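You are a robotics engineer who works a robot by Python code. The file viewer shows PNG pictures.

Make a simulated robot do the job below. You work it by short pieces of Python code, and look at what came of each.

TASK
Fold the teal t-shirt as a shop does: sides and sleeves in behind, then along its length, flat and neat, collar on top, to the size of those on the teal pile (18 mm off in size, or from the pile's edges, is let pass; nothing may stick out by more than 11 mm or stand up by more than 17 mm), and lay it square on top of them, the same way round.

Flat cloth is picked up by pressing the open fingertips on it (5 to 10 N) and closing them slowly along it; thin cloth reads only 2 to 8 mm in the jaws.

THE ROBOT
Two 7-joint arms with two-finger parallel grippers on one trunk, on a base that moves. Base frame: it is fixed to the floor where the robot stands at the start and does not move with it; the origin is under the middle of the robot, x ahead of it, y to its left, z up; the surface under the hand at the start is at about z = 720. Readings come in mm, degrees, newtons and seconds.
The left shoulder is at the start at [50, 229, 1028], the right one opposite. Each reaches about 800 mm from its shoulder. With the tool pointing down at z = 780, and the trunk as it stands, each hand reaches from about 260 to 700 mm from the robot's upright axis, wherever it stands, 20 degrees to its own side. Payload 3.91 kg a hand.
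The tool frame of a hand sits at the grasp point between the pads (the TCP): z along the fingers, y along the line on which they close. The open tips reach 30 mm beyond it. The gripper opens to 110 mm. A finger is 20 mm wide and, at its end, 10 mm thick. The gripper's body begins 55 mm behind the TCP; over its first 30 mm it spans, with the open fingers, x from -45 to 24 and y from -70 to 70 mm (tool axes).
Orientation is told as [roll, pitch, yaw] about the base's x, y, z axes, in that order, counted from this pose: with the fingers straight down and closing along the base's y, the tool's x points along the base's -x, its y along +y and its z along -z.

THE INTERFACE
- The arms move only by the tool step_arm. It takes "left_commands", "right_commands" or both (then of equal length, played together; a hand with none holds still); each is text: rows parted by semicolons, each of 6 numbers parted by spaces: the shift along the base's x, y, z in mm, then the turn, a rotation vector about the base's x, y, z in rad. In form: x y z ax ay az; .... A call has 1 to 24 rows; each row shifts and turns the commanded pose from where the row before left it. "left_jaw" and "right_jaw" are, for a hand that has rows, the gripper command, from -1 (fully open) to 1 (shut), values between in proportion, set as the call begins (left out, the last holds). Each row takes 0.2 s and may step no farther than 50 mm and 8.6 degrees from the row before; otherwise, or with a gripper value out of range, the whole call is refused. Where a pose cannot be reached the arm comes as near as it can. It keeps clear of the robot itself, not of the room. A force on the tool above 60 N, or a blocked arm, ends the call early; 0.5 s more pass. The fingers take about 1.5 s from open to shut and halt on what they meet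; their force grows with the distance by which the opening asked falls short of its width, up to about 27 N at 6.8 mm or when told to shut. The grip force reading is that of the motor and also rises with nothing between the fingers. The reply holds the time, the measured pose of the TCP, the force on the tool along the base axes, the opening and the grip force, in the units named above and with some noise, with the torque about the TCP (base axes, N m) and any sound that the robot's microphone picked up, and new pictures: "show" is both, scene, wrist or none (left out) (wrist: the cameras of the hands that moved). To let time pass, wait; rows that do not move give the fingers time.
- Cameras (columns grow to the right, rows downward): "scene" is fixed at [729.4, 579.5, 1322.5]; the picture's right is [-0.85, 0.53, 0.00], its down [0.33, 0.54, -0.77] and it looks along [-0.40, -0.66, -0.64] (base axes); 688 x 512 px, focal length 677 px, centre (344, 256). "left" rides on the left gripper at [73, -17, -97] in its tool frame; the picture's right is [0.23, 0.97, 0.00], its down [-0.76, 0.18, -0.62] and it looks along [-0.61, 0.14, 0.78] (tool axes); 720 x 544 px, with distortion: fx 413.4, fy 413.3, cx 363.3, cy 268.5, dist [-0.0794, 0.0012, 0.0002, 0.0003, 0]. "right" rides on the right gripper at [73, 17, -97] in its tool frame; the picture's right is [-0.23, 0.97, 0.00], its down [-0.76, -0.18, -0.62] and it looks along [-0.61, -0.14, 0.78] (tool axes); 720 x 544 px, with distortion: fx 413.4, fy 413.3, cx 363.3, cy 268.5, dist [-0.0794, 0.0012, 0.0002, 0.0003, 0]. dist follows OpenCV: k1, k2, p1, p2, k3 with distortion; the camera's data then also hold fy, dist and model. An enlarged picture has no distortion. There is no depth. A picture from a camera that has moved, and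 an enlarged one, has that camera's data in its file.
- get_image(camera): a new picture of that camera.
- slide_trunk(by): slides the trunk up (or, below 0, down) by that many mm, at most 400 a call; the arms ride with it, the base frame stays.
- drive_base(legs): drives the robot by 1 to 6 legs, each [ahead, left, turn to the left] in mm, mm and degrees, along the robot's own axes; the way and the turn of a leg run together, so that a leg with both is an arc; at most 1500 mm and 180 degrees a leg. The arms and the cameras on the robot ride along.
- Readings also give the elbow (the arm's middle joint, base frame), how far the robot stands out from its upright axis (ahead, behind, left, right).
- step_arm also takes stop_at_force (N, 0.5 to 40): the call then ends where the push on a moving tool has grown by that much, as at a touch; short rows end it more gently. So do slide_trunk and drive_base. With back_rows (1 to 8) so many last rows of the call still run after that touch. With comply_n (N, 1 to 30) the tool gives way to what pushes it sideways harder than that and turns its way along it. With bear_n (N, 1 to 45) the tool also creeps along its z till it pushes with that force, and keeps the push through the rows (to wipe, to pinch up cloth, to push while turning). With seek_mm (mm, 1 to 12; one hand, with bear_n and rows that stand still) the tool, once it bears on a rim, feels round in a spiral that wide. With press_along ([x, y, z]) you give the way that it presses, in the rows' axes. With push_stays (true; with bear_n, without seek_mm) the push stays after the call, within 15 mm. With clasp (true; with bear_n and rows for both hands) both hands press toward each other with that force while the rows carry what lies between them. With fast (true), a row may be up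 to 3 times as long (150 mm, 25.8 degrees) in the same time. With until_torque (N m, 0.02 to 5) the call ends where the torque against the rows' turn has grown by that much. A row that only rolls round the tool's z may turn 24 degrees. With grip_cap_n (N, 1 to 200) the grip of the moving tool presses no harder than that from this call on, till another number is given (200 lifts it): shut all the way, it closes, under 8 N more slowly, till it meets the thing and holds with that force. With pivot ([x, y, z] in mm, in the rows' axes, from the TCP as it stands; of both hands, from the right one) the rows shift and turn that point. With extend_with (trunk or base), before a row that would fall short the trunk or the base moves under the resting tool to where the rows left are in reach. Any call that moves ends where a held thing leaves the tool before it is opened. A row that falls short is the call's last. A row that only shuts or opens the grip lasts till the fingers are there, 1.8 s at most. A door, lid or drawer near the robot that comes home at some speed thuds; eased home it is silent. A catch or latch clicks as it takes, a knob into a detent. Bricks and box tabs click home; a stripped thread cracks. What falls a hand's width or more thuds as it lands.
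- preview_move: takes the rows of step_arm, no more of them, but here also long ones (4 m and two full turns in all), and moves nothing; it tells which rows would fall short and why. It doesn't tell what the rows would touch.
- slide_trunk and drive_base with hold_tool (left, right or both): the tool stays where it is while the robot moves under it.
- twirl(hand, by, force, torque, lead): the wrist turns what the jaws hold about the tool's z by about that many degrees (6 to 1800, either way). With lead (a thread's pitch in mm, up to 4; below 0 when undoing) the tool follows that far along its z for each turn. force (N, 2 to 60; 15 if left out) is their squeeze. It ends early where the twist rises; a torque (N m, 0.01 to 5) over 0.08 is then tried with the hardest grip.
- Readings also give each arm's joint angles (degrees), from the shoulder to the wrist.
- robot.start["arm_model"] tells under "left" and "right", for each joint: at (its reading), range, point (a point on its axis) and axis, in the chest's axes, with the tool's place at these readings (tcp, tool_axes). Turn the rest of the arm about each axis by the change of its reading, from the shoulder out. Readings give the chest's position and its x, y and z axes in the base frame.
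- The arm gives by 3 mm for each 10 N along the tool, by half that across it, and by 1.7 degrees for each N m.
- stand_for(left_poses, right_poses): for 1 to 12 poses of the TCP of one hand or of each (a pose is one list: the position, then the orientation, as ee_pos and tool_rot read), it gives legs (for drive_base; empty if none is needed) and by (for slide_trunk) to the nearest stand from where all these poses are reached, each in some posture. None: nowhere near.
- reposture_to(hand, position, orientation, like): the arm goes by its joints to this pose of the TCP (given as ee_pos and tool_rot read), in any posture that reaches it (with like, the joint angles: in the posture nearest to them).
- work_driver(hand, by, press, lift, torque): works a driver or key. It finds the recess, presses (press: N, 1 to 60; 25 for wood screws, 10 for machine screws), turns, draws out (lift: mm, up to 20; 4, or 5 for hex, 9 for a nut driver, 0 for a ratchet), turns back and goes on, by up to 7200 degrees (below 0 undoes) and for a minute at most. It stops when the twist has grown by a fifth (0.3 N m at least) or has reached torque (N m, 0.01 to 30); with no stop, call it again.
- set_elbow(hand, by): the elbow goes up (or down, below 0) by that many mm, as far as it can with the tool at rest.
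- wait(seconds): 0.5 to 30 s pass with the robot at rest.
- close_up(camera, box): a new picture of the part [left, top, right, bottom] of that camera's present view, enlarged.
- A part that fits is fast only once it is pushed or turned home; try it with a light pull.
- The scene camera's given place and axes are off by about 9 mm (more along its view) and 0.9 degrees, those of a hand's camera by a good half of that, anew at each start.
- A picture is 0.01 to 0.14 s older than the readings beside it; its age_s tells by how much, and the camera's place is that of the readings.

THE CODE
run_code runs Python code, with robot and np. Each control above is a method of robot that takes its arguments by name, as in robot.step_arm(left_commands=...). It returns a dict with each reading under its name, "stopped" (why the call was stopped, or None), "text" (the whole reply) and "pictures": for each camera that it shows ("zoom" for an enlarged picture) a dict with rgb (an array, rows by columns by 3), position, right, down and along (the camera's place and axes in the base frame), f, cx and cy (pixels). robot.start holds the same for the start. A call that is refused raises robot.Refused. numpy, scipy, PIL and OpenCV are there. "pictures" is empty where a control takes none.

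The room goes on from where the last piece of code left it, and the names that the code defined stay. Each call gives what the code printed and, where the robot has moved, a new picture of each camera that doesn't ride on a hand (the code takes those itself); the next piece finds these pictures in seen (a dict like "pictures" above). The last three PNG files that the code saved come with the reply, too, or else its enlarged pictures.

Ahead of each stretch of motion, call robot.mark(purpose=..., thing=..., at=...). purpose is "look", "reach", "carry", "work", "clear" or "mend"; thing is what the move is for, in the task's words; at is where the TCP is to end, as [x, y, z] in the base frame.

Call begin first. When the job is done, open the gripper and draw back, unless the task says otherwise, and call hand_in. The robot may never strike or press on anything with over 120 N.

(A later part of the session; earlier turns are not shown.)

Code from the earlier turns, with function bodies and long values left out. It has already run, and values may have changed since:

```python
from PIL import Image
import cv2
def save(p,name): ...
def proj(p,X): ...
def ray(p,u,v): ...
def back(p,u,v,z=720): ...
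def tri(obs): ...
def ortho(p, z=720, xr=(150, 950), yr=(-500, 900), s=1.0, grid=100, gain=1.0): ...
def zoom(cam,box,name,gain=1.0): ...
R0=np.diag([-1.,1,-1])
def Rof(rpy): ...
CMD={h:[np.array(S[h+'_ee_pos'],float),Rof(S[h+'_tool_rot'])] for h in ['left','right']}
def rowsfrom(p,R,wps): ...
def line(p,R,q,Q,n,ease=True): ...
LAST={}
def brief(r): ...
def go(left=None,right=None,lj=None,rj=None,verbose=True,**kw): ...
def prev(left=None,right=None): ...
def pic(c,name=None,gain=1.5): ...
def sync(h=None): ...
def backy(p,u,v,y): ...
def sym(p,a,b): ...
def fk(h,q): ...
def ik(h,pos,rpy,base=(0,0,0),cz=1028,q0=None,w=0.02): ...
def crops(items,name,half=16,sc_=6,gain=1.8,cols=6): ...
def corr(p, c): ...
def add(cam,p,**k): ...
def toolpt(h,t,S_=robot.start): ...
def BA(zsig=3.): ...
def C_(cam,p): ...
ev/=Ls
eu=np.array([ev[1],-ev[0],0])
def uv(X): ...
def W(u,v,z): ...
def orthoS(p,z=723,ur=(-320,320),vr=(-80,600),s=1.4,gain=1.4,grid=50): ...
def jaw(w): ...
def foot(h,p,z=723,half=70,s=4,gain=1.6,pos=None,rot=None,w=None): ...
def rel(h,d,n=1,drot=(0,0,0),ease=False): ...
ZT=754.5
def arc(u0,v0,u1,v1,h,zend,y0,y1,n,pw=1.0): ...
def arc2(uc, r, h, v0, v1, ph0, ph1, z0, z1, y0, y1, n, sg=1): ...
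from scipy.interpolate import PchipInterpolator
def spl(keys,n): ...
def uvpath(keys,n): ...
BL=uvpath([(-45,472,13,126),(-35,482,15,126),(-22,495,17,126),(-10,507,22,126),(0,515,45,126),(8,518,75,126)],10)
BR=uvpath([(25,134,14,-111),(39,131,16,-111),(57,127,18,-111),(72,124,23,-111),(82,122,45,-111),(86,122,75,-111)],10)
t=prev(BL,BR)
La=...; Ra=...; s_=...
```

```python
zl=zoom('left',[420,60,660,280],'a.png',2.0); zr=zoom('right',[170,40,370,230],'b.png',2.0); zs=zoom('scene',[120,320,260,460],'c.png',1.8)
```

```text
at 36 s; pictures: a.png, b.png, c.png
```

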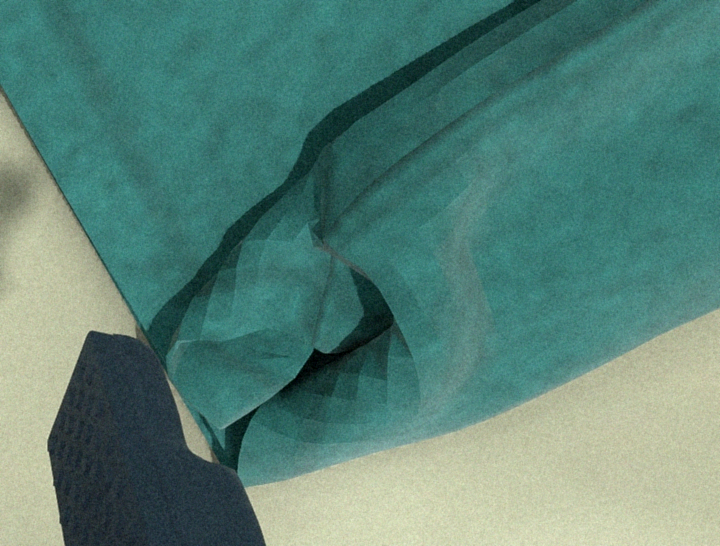

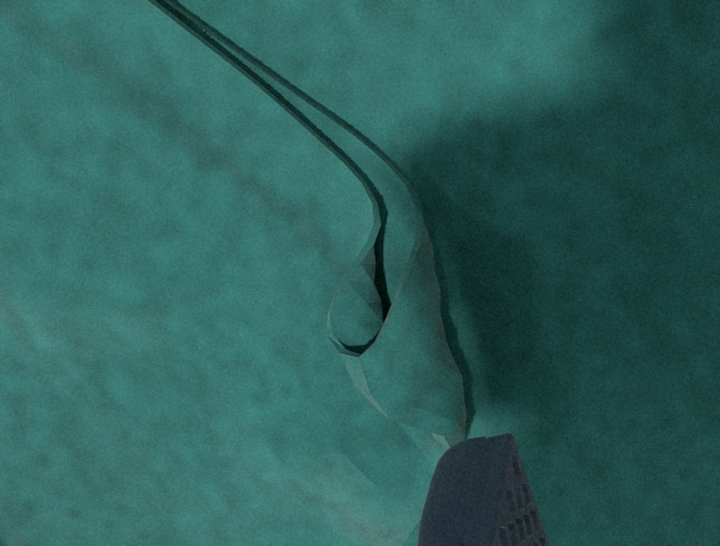

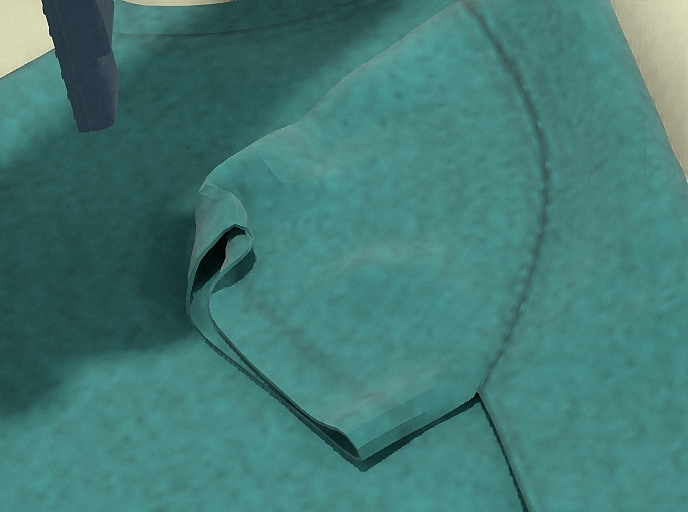

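```python
zs_=C_('scene',zs); zr_=C_('right',zr); Ra_=C_('right',Ra); zl_=C_('left',zl)
for nm,o in [('curl',[(zs_,240,228),(zr_,355,355)]),('pit',[(zs_,480,393),(Ra_,87,53)]),('cuff',[(zs_,361,459),(Ra_,126,-1)]),('shoulder',[(s_,251,296),(Ra_,191,353)]),('neckF',[(s_,125,320),(Ra_,402,302)])]:
    X,e=tri(o); print(nm,uv(X),round(X[2],1),e)
Image.fromarray(np.hstack([orthoS(zl_,z=732,ur=(-130,10),vr=(400,540),s=4,grid=20,gain=2),orthoS(zr_,z=732,ur=(-40,100),vr=(60,200),s=4,grid=20,gain=2.2)])).save('a.png')
print(uv(zl_['position']),zl_['position'][2],uv(zr_['position']))
```

```text
curl [ 36.2 137. ] 743.1 [array([-0.9,  1.4]), array([-1.2,  2.5])]
pit [-13.3 214.3] 731.5 [array([-2.6,  4. ]), array([-1.2,  2.6])]
cuff [ 21.4 222.4] 733.6 [array([ 2.4, -2.8]), array([ 1.2, -2.1])]
shoulder [-96.5  37.2] 737.5 [array([-0. , -0.2]), array([-0. , -0.3])]
neckF [56.3 10.9] 729.8 [array([-0.1,  0.8]), array([-0.1,  1.5])]
[ 67.2 485.2] 917.8287881740828 [115.  190.2]
at 36 s; pictures: a.png
```

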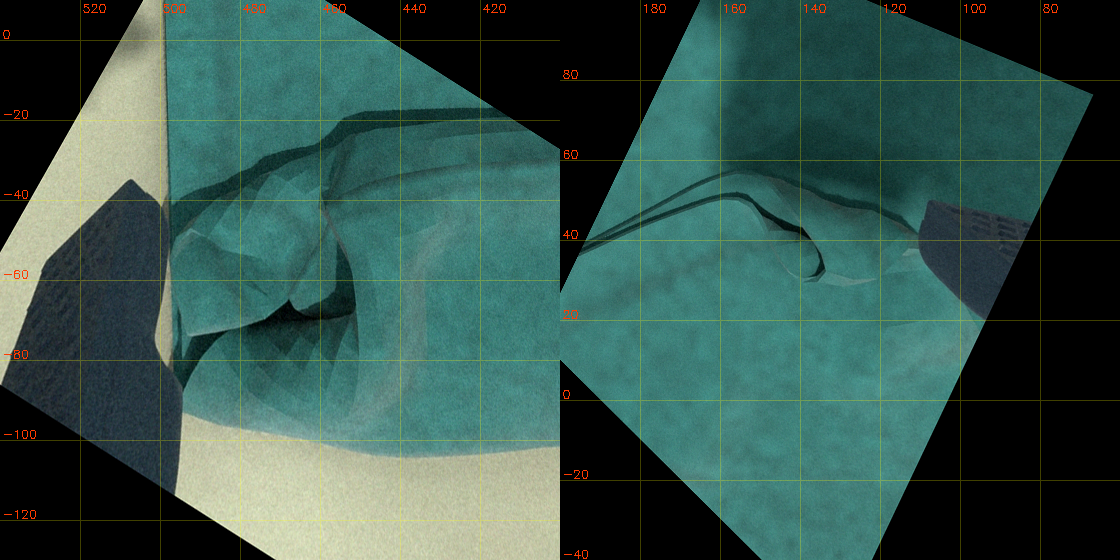

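```python
BL=uvpath([(8,518,75,126),(-35,497,68,116),(-70,479,50,106),(-80,474,30,103),(-80,474,13,103)],9)
BR=uvpath([(86,122,75,-111),(50,129,68,-111),(22,135,50,-111),(13,137,30,-111),(13,137,13,-111)],9)
robot.mark(purpose='mend',thing='curled hem corner and sleeve tip',at=list(BR[-1][0]))
r=go(BL,BR,jaw(2),jaw(2))
La=pic('left','a.png'); Ra=pic('right','b.png')
Image.fromarray(np.hstack([foot('left',C_('left',La),z=732),foot('right',C_('right',Ra),z=732)])).save('c.png')
```

```text
t=38.8 stopped=None
 left pos [569.5 415.2 767. ] rot [  0.2  -0.2 103.1] F [0. 0. 0.] w 0.0 gf 21.2
 right pos [609.9  69.2 766.5] rot [ 3.000e-01  1.000e-01 -1.111e+02] F [-0.4  0.   0. ] w 0.0 gf 19.8
Traceback (most recent call last):
  File "code33", line 6, in <module>
    Image.fromarray(np.hstack([foot('left',C_('left',La),z=732),foot('right',C_('right',Ra),z=732)])).save('c.png')
                    ~~~~~~~~~^^^^^^^^^^^^^^^^^^^^^^^^^^^^^^^^^^^^^^^^^^^^^^^^^^^^^^^^^^^^^^^^^^^^^^^
ValueError: all the input array dimensions except for the concatenation axis must match exactly, but along dimension 0, the array at index 0 has size 560 and the array at index 1 has size 556
at 39 s; pictures: scene, a.png, b.png
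```

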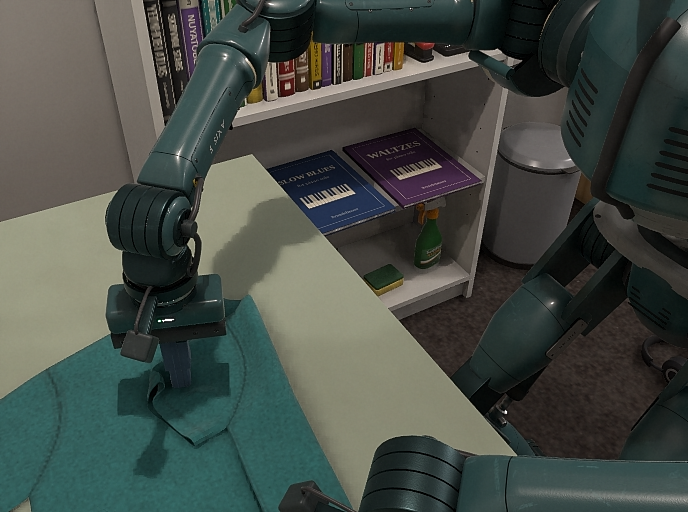

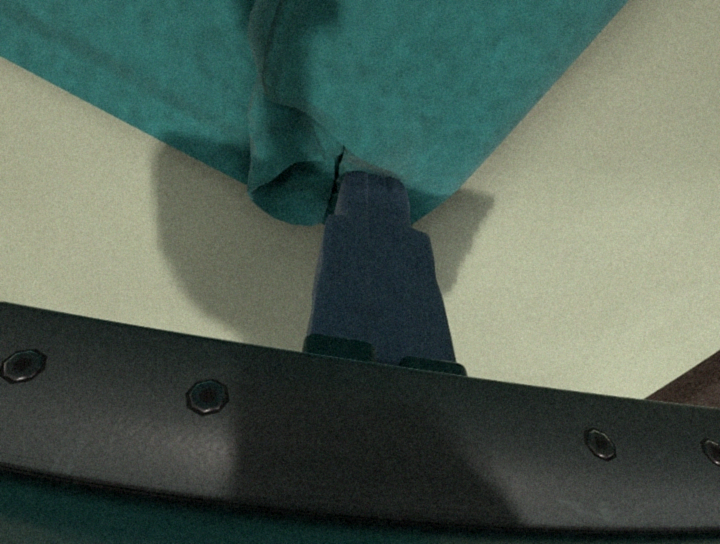

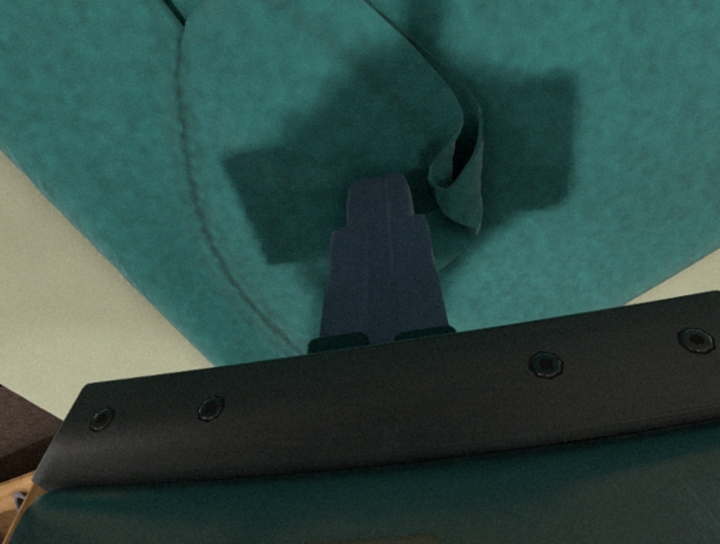

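```python
def foot(h,p,z=723,half=70,s=4,gain=1.6,pos=None,rot=None,w=None):
    c=np.array(LAST[h+'_ee_pos']) if pos is None else np.array(pos); Rm=Rof(LAST[h+'_tool_rot'] if rot is None else rot).as_matrix()@R0
    w=LAST[h+'_gripper_width'] if w is None else w
    cu,cv_=[int(round(a)) for a in uv(c)]; ur=(cu-half,cu+half); vr=(cv_-half,cv_+half)
    im=orthoS(p,z,ur,vr,s,gain,grid=20)
    for sg in (1,-1):
        pts=[uv(c+Rm@np.array([x,sg*y,30])) for x,y in [(10,w/2),(-10,w/2),(-10,w/2+10),(10,w/2+10)]]
        cv2.polylines(im,[np.array([[(vr[1]-b)*s,(ur[1]-a)*s] for a,b in pts]).astype(np.int32)],True,(255,0,0),1)
    return im
def dirv(a): return np.array([np.cos(np.radians(a)),np.sin(np.radians(a)),0])
nl=dirv(13); nr=dirv(-21)
wl=rel('left',-2*nl+[0,0,-3],2); wr=rel('right',[0,0,-3],2); wl+=[wl[-1]]*4; wr+=[wr[-1]]*4
r=go(wl,wr,bear_n=3); sync()
La=pic('left','a.png'); Ra=pic('right','b.png')
```

```text
t=40.2 stopped=None
 left pos [567.2 414.6 758.4] rot [ 1.000e-01 -2.000e-01  1.032e+02] F [0.1 0.2 1.7] w 0.0 gf 21.2
 right pos [609.9  68.9 758.8] rot [ 4.000e-01  1.000e-01 -1.111e+02] F [-0.5 -0.4  3.9] w 0.0 gf 20.1
at 40 s; pictures: scene, a.png, b.png
```

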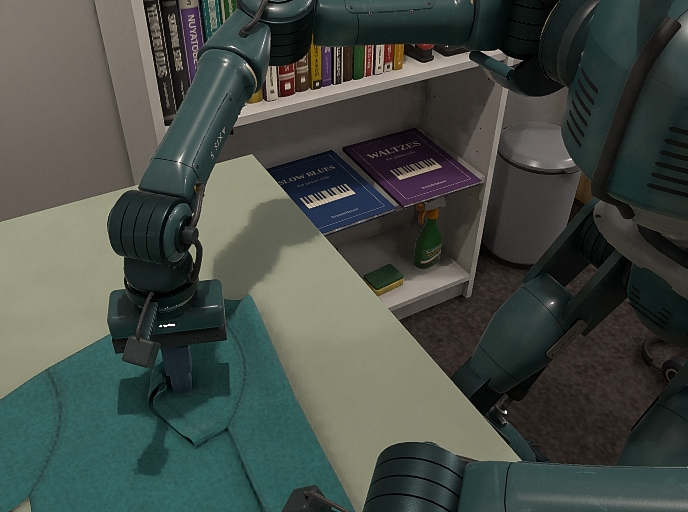

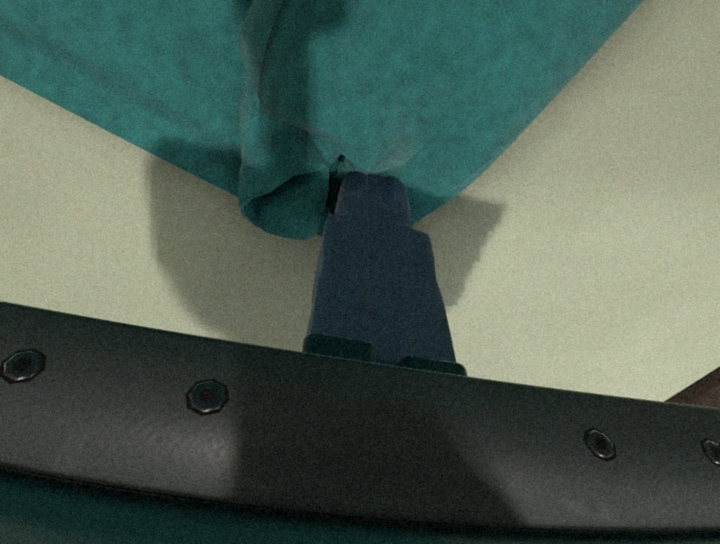

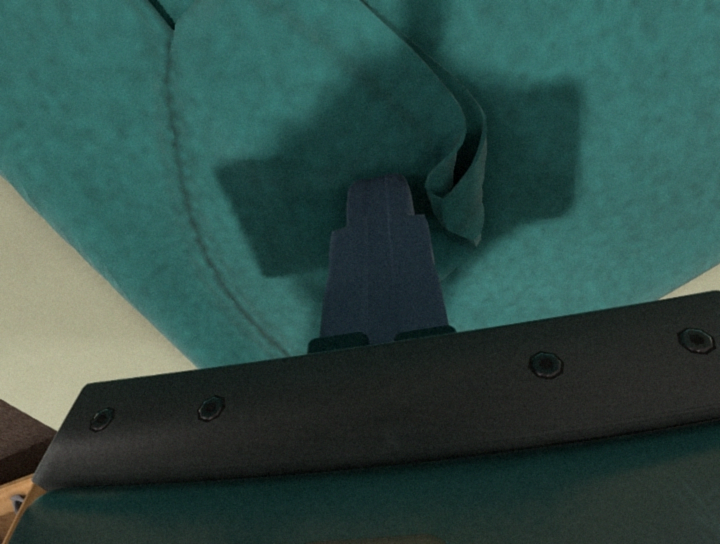

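```python
wl=rel('left',30*nl,4); wr=rel('right',27*nr,4)
r=go(wl,wr,jaw(70),jaw(64),bear_n=3); sync()
La=pic('left','a.png'); Ra=pic('right','b.png'); zs=zoom('scene',[100,290,300,470],'c.png',1.8)
```

```text
t=41.4 stopped=None
 left pos [596.5 421.7 758.2] rot [  0.   0. 103.] F [-1.2 -0.8  2.2] w 69.8 gf 0.1
 right pos [634.4  59.6 759.4] rot [   0.     0.3 -111.2] F [-0.6  1.1  2.3] w 64.1 gf 0.2
at 42 s; pictures: scene, a.png, b.png, c.png
```

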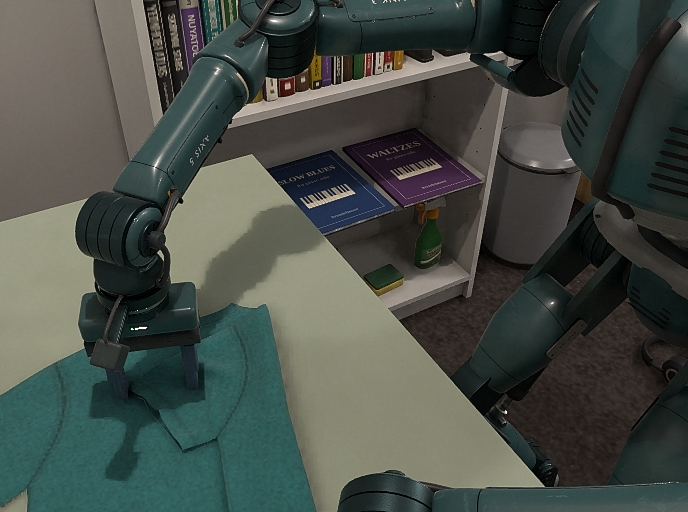

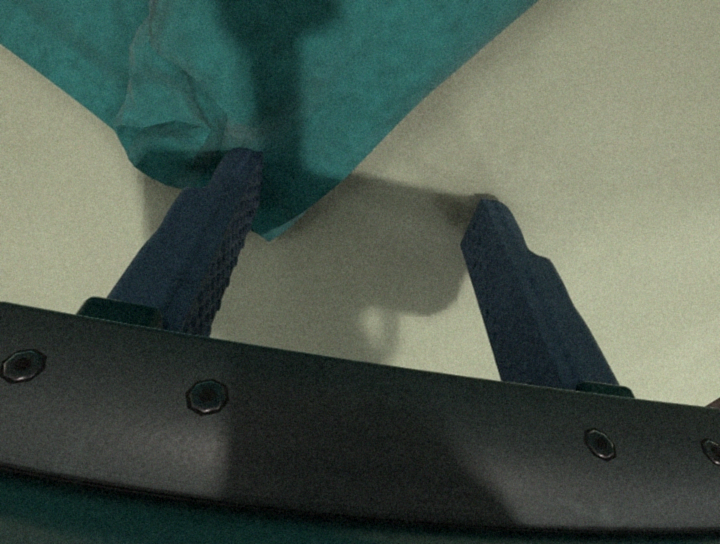

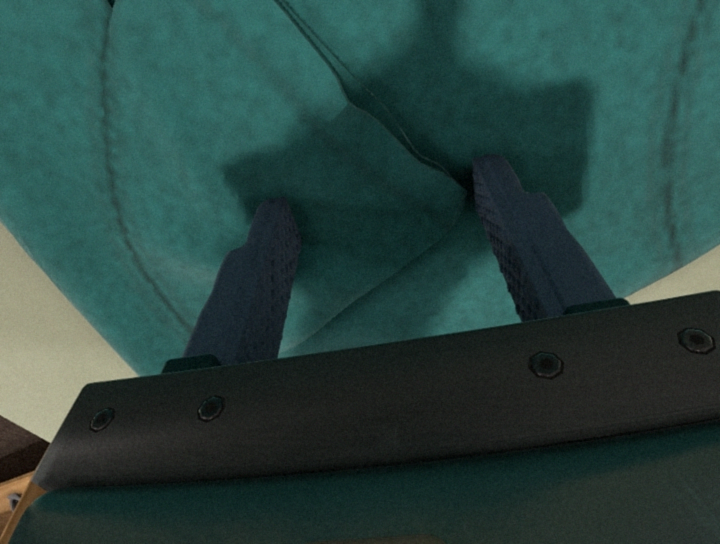

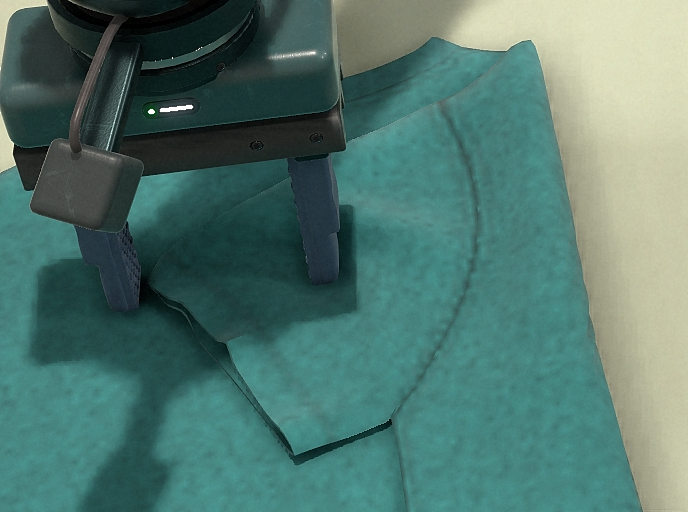

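```python
zl=zoom('left',[70,0,370,260],'a.png',2.2)
s_=C_('scene',pic('scene'))
Image.fromarray(ortho(s_,z=727,xr=(340,860),yr=(-120,400),s=1.8,grid=50,gain=1.4)).save('b.png')
Image.fromarray(ortho(C_('left',La),z=729,xr=(500,720),yr=(300,520),s=4,grid=20,gain=1.8)).save('c.png')
```

```text
at 42 s; pictures: a.png, b.png, c.png
```

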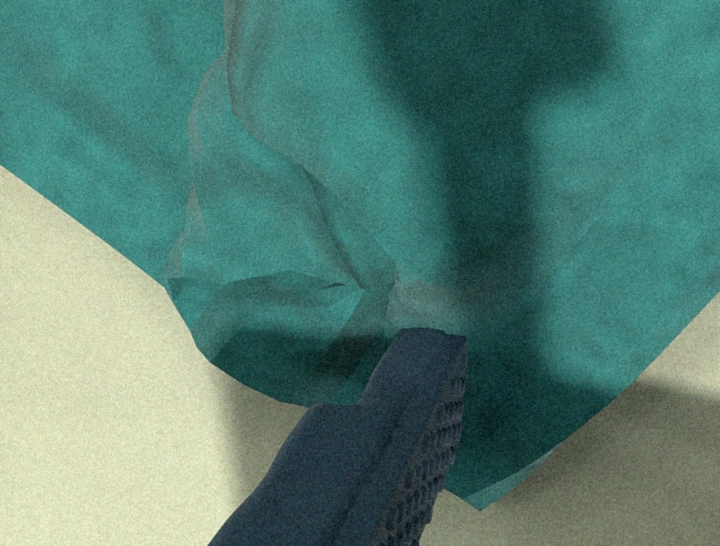

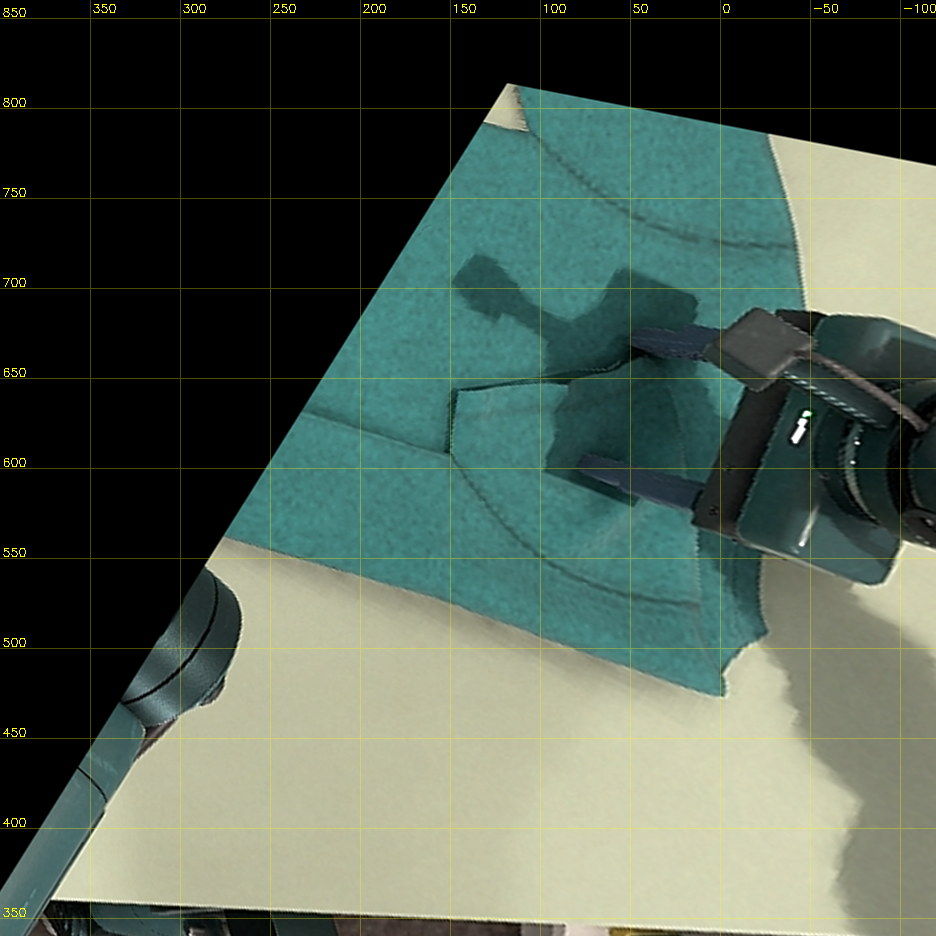

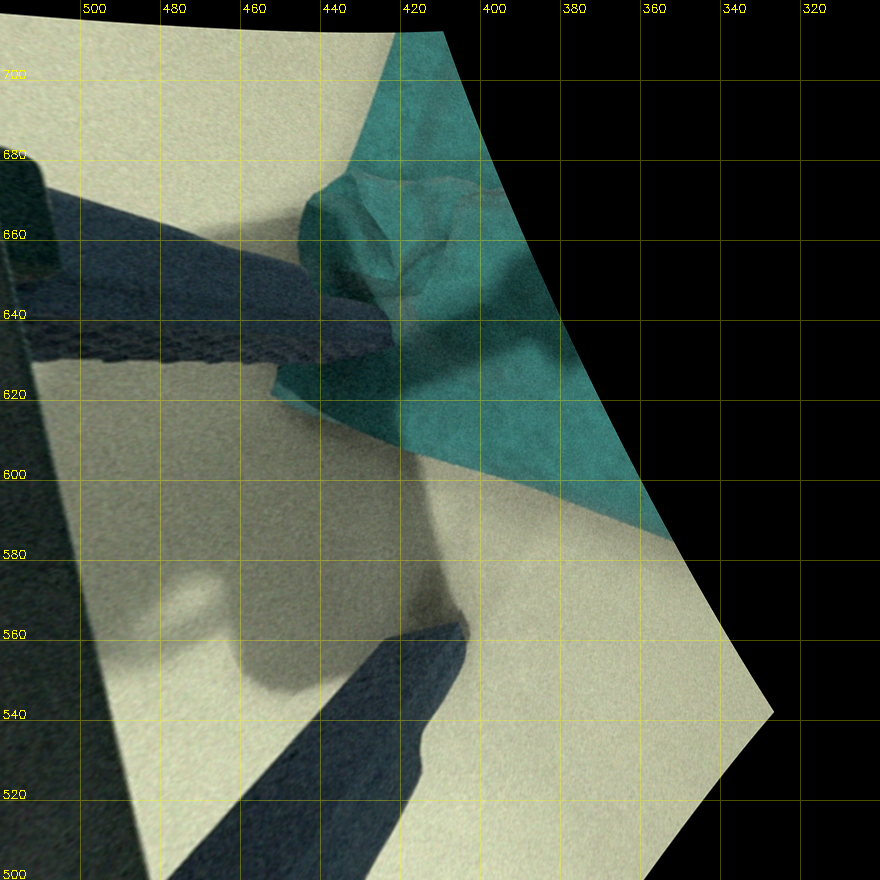

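```python
wl=rel('left',-67*nl,7,ease=True); wr=rel('right',[0,0,0],7)
robot.mark(purpose='mend',thing='slide the teal t-shirt back straight',at=list(wl[-1][0]))
r=go(wl,wr,bear_n=3); sync()
s_=C_('scene',pic('scene')); La=pic('left','c.png')
Image.fromarray(orthoS(s_,z=727,ur=(-160,220),vr=(-40,400),s=2.2,grid=20)).save('a.png')
Image.fromarray(orthoS(C_('left',La),z=729,ur=(-170,50),vr=(340,560),s=3,grid=20,gain=1.8)).save('b.png')
```

```text
t=43.4 stopped=None
 left pos [531.4 407.1 756.9] rot [ -0.3  -0.2 103.1] F [1.1 0.2 3.4] w 70.6 gf 1.1
 right pos [634.7  59.1 759.2] rot [ 1.000e-01  3.000e-01 -1.112e+02] F [-0.3  0.9  3.1] w 64.1 gf 0.2
at 44 s; pictures: scene, c.png, a.png, b.png
```

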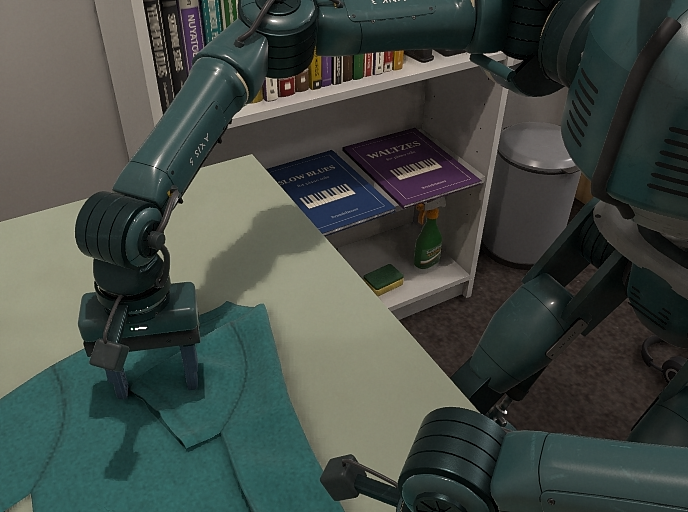

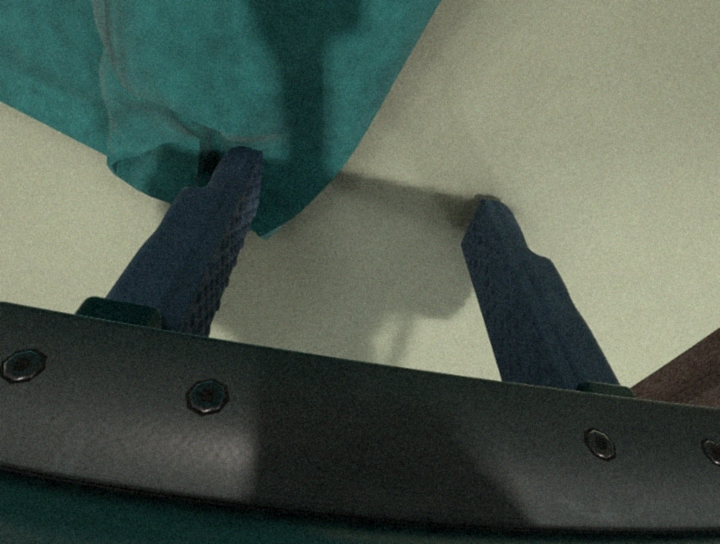

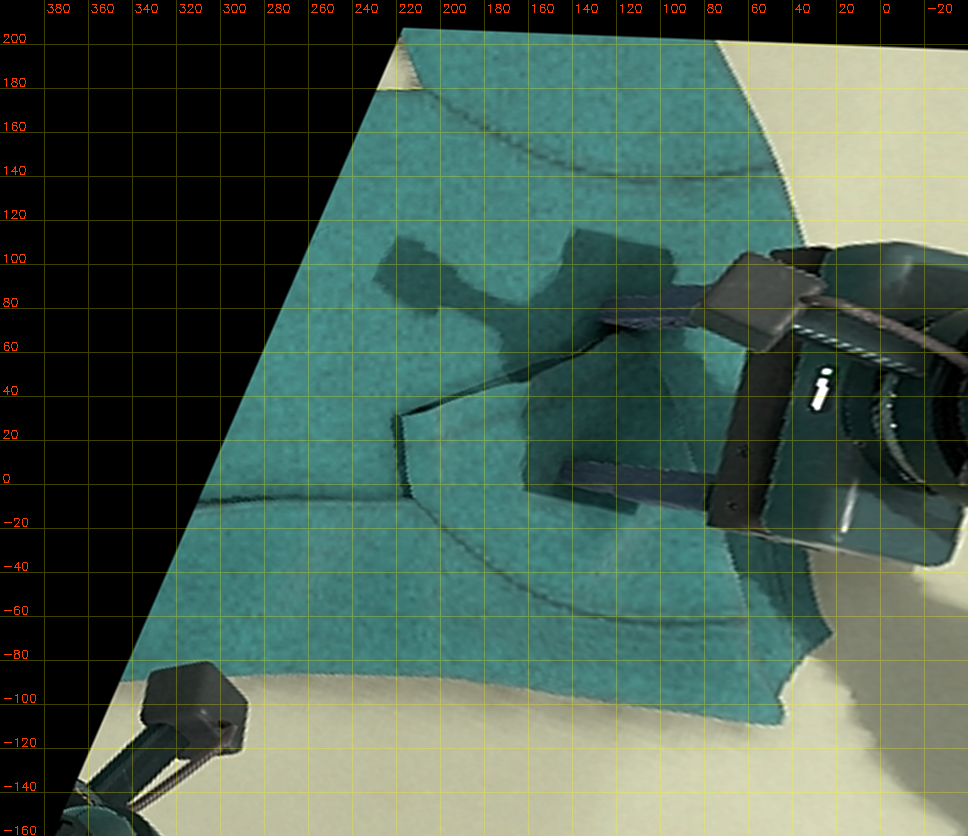

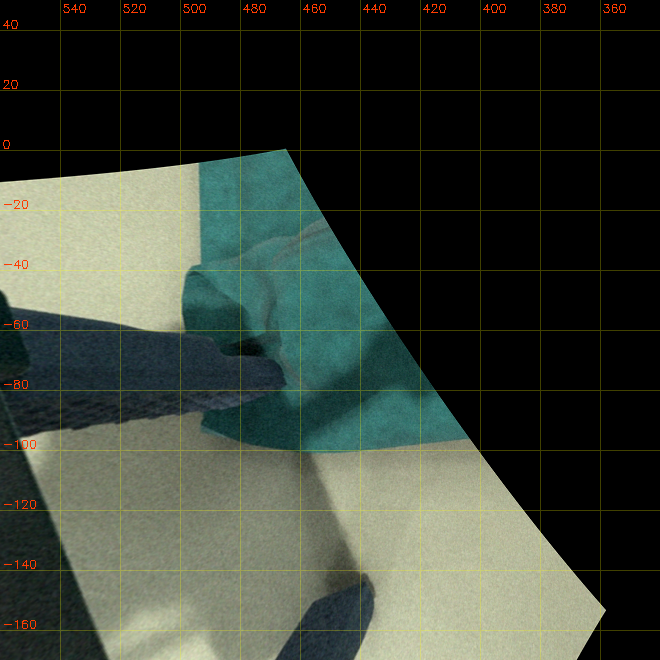

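```python
print(uv(CMD['right'][0]))
u0,v0=uv(CMD['right'][0])
BR=uvpath([(u0,v0,5,-111),(u0-6,v0-3,28,-110),(-25,95,40,-106),(-75,68,30,-101),(-89,63,11,-99)],9)
robot.mark(purpose='mend',thing='straighten the near shoulder',at=list(BR[-1][0]))
r=go(None,BR[:2]); r=go(None,BR[2:],None,jaw(2))
wr=rel('right',[0,0,-3],1)*5
r=go(None,wr,bear_n=3); sync('right')
Ra=pic('right','a.png')
```

```text
[ 39.2 131.2]
t=44.5 stopped=None
 left pos [531.6 407.2 757.1] rot [ -0.2  -0.2 103.1] F [ 0.9 -0.1  3. ] w 70.6 gf 0.5
 right pos [630.   57.1 779.8] rot [   0.    -0.2 -110.1] F [-0.1  0.   0.2] w 64.1 gf 0.1
t=46.4 stopped=None
 left pos [531.7 407.2 757.1] rot [ -0.2  -0.2 103.1] F [0.7 0.1 3.3] w 70.2 gf 0.3
 right pos [497.8  11.3 763.8] rot [  0.1   0.  -99.1] F [ 0.1 -0.2  0.6] w 0.0 gf 21.4
t=47.7 stopped=None
 left pos [531.6 407.2 757.1] rot [ -0.2  -0.2 103.1] F [0.7 0.  3.2] w 70.6 gf 0.4
 right pos [497.6  11.2 759. ] rot [  0.1   0.  -99.1] F [0.  0.1 2.4] w 0.0 gf 21.1
at 48 s; pictures: scene, a.png
```

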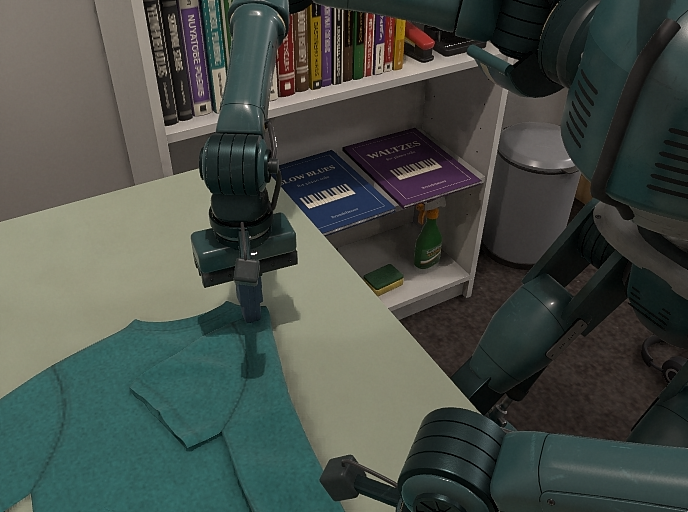

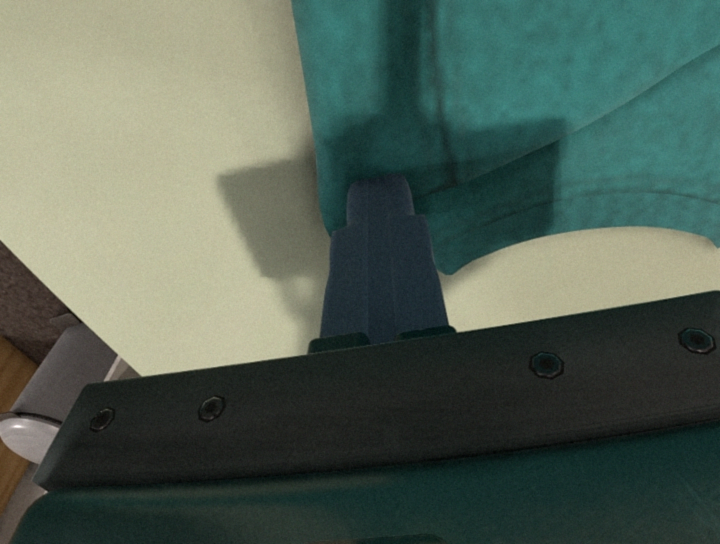

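```python
wr=rel('right',12*eu-24*ev,5,ease=True)
robot.mark(purpose='mend',thing='straighten the near shoulder',at=list(wr[-1][0]))
r=go(None,wr,bear_n=3); sync('right')
s_=C_('scene',pic('scene')); La=pic('left')
Image.fromarray(orthoS(s_,z=727,ur=(-160,220),vr=(-40,400),s=2.2,grid=20)).save('a.png')
Image.fromarray(orthoS(C_('left',La),z=729,ur=(-170,50),vr=(340,560),s=3,grid=20,gain=1.8)).save('b.png')
```

```text
t=49.1 stopped=None
 left pos [531.5 407.2 757.1] rot [-2.000e-01 -1.000e-01  1.031e+02] F [0.7 0.1 3. ] w 70.6 gf 0.3
 right pos [505.4 -14.2 758.6] rot [  0.1   0.2 -99.2] F [-0.1  1.3  2.6] w 0.0 gf 21.5
at 49 s; pictures: scene, a.png, b.png
```

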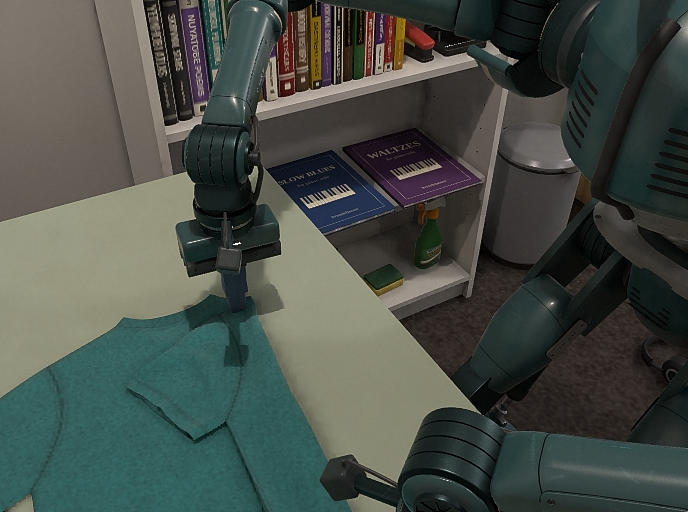

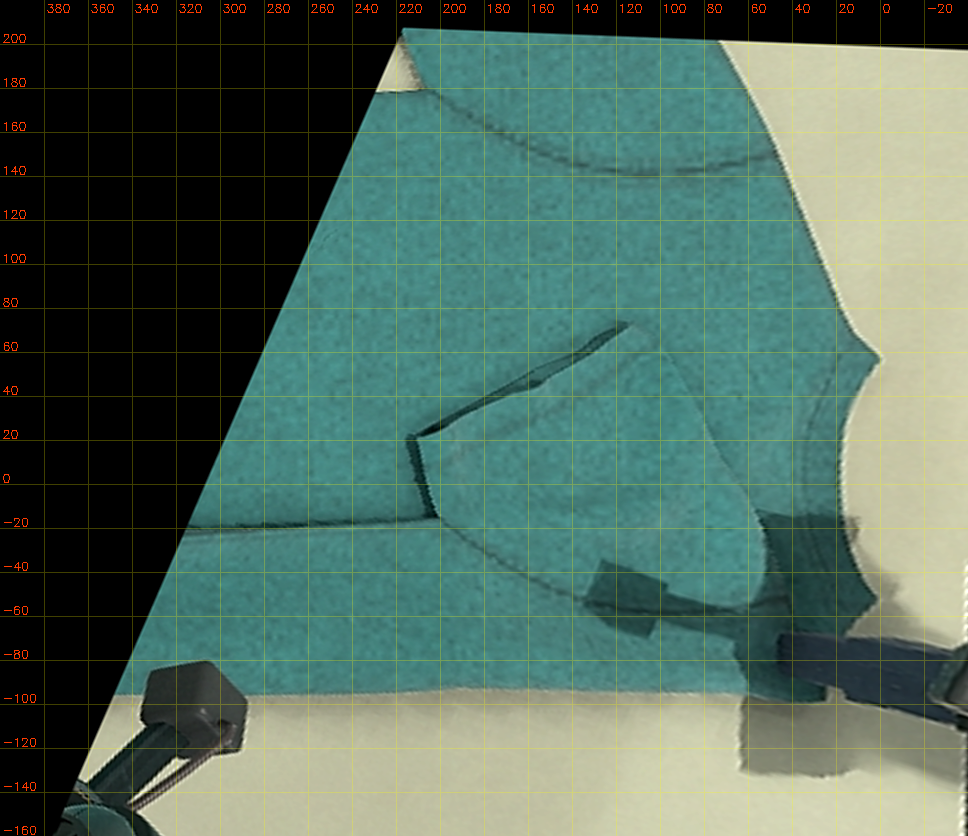

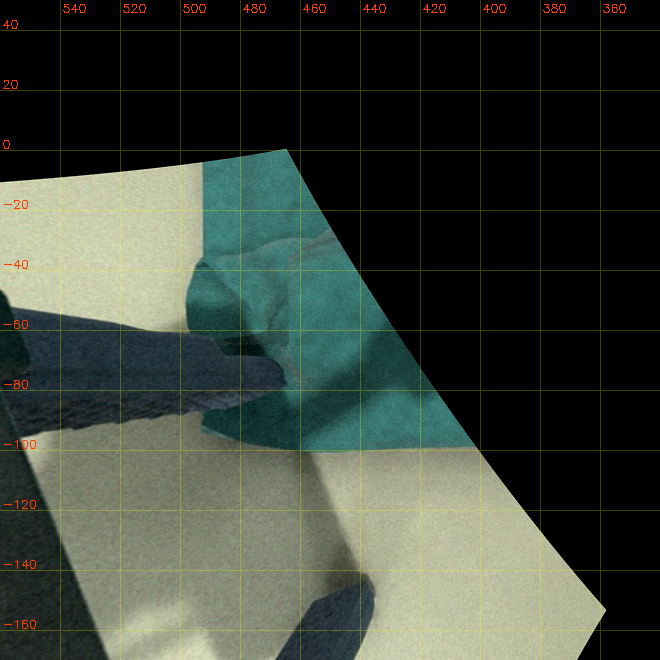

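```python
sync(); p,R=CMD['left']
wl=[(p+[0,0,5],R)]
robot.mark(purpose='mend',thing='curled hem corner',at=list(p+36*nl+[0,0,5]))
r=go(wl,None,verbose=False)
wl=rel('left',36*nl+2*ev,6)
r=go(wl,None,jaw(106)); sync('left')
La=pic('left','a.png',1.8)
```

```text
t=51.4 stopped=None
 left pos [566.9 417.4 761.2] rot [ 2.000e-01 -1.000e-01  1.031e+02] F [-0.3 -0.1 -0.2] w 106.2 gf 0.1
 right pos [505.4 -14.1 758.6] rot [  0.1   0.1 -99.1] F [-0.2  1.1  2.8] w 0.0 gf 21.1
at 51 s; pictures: scene, a.png
```

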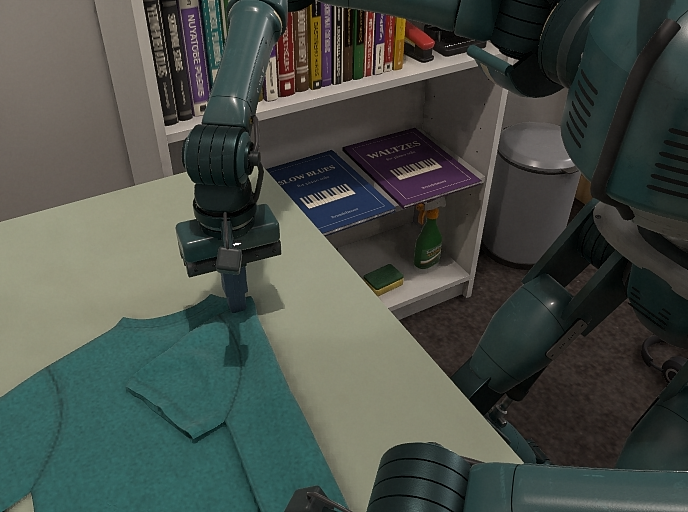

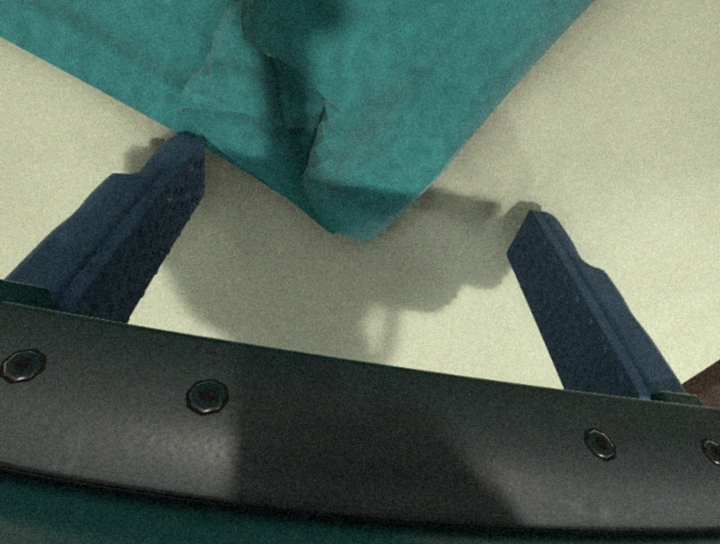

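```python
sync()
pl,Rl=CMD['left']; pr,Rr=CMD['right']
def xyzpath(keys,n):
    return [(k[:3],Rof(k[3:6])) for k in spl(keys,n)]
BL=xyzpath([[*pl,0,0,103],[pl[0]+2,pl[1],800,0,0,106],[600,400,835,0,0,116],[650,380,840,0,0,126.3]],9)
BR=xyzpath([[*pr,0,0,-99],[pr[0]+6,pr[1],795,0,0,-101],[590,2,825,0,0,-106],[680,18,825,0,0,-111.4]],9)
t=prev(BL,BR); print(t)
if 'every row' in t:
    robot.mark(purpose='reach',thing='far hem corner and sleeve of the teal t-shirt',at=[851,26,790])
    r=go(BL[:2],BR[:2],verbose=False); r=go(BL[2:],BR[2:],jaw(37),jaw(37))
    La=pic('left','a.png',1.8); Ra=pic('right','b.png',1.8)
    Image.fromarray(orthoS(C_('left',La),z=728,ur=(-170,130),vr=(280,560),s=3,grid=20,gain=1.8)).save('c.png')
```

```text
every row is in reach
t=54.1 stopped=None
 left pos [649.4 379.5 839.9] rot [1.000e-01 0.000e+00 1.261e+02] F [-0.4 -0.1 -0.2] w 37.1 gf 0.1
 right pos [680.7  18.3 824.7] rot [   0.    -0.2 -111.4] F [-0.3  0.1  0.5] w 37.1 gf 0.1
at 54 s; pictures: scene, a.png, b.png, c.png
```

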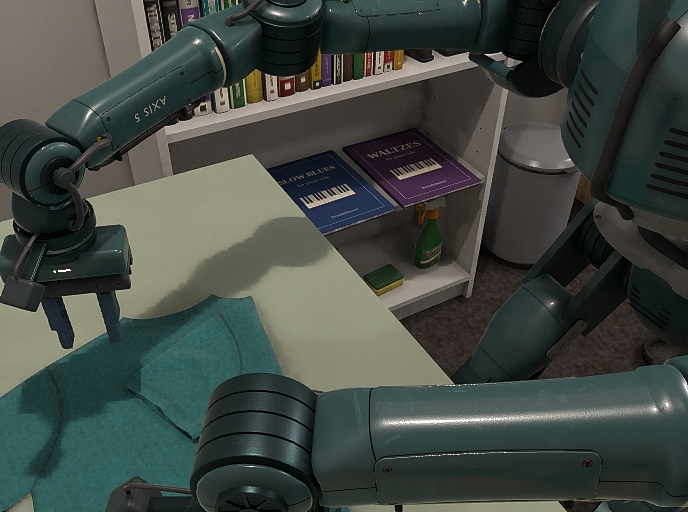

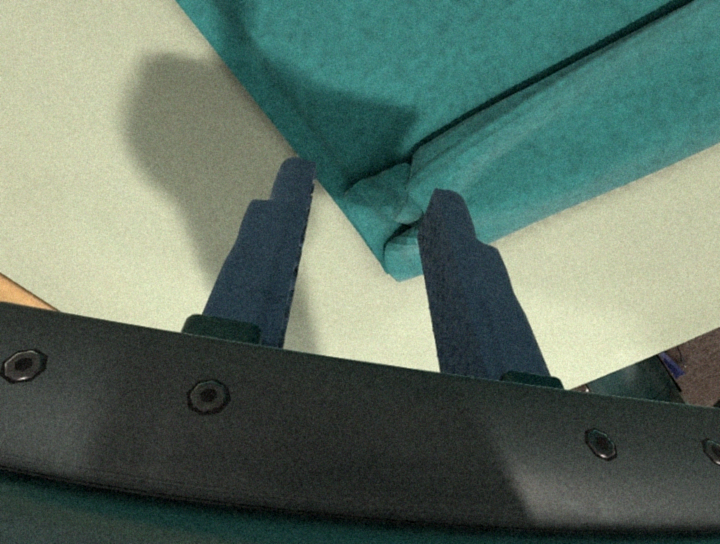

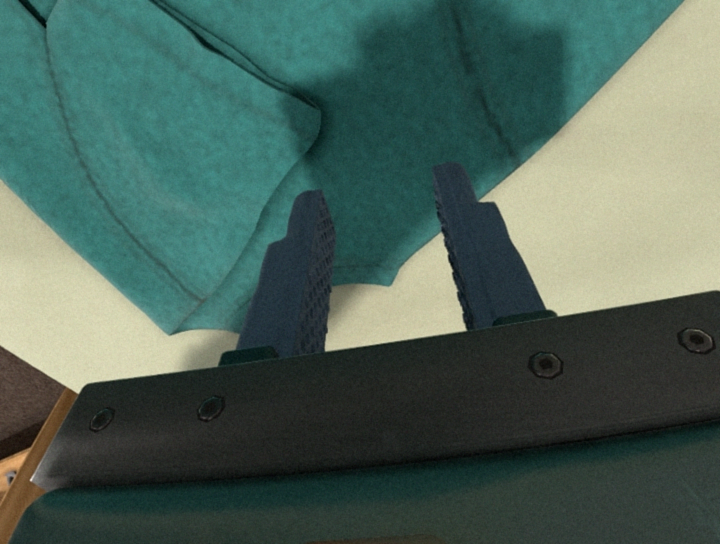

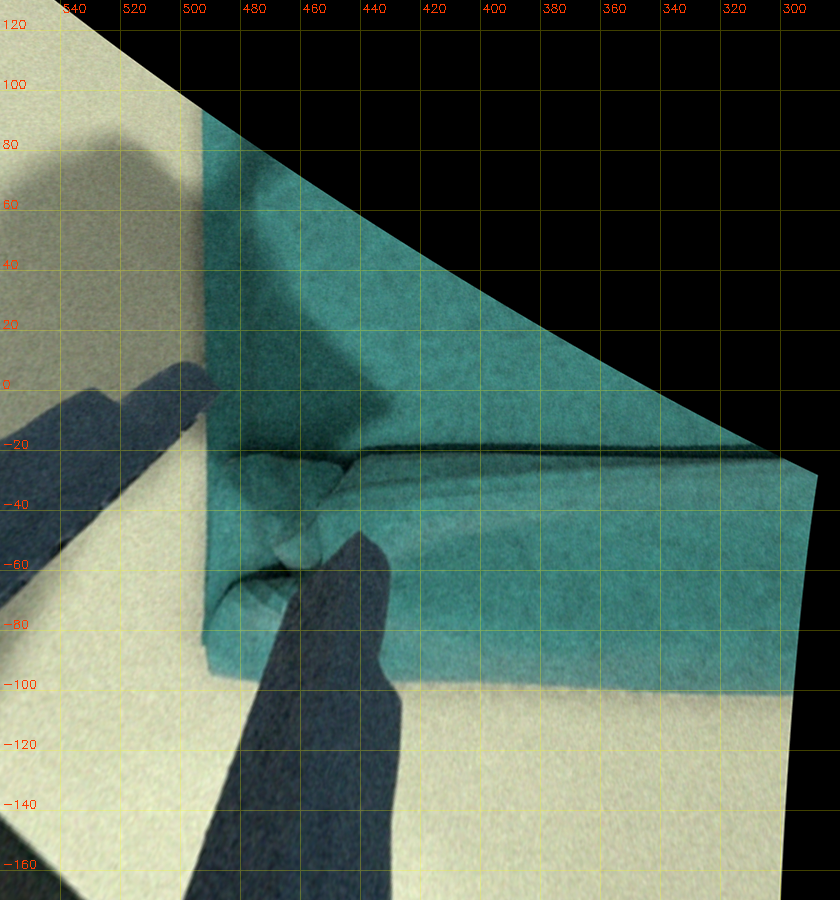

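```python
zl=zoom('left',[320,120,500,300],'c.png',2.0)
robot.mark(purpose='reach',thing='far hem corner and sleeve of the teal t-shirt',at=[841,24,825])
r=robot.drive_base(legs=[[160,6,0]]); LAST.update(r); sync(); brief(r); print(r['robot x, y, heading'],r['stands out'])
La=pic('left'); Ra=pic('right')
Image.fromarray(np.hstack([foot('left',C_('left',La),z=725,half=120,s=2.5),foot('right',C_('right',Ra),z=725,half=120,s=2.5)])).save('a.png')
Image.fromarray(np.clip(np.hstack([La['rgb'],Ra['rgb']])*1.7,0,255).astype(np.uint8)).save('b.png')
```

```text
t=61.5 stopped=stopped in leg 1: the robot was blocked (trunk on something outside, ahead, 0.63 m up); the commanded pose is now the measured one
 left pos [753.2 384.4 839.8] rot [0.00e+00 1.00e-01 1.26e+02] F [-0.3 -0.2 -0.3] w 37.1 gf 0.1
 right pos [784.7  22.5 824.3] rot [   0.2   -0.3 -111.4] F [-0.2  0.   0.4] w 37.1 gf 0.1
[150.1, 235.7, 0.2] [700.0, 300.0, 370.0, 370.0]
at 61 s; pictures: scene, c.png, a.png, b.png
```

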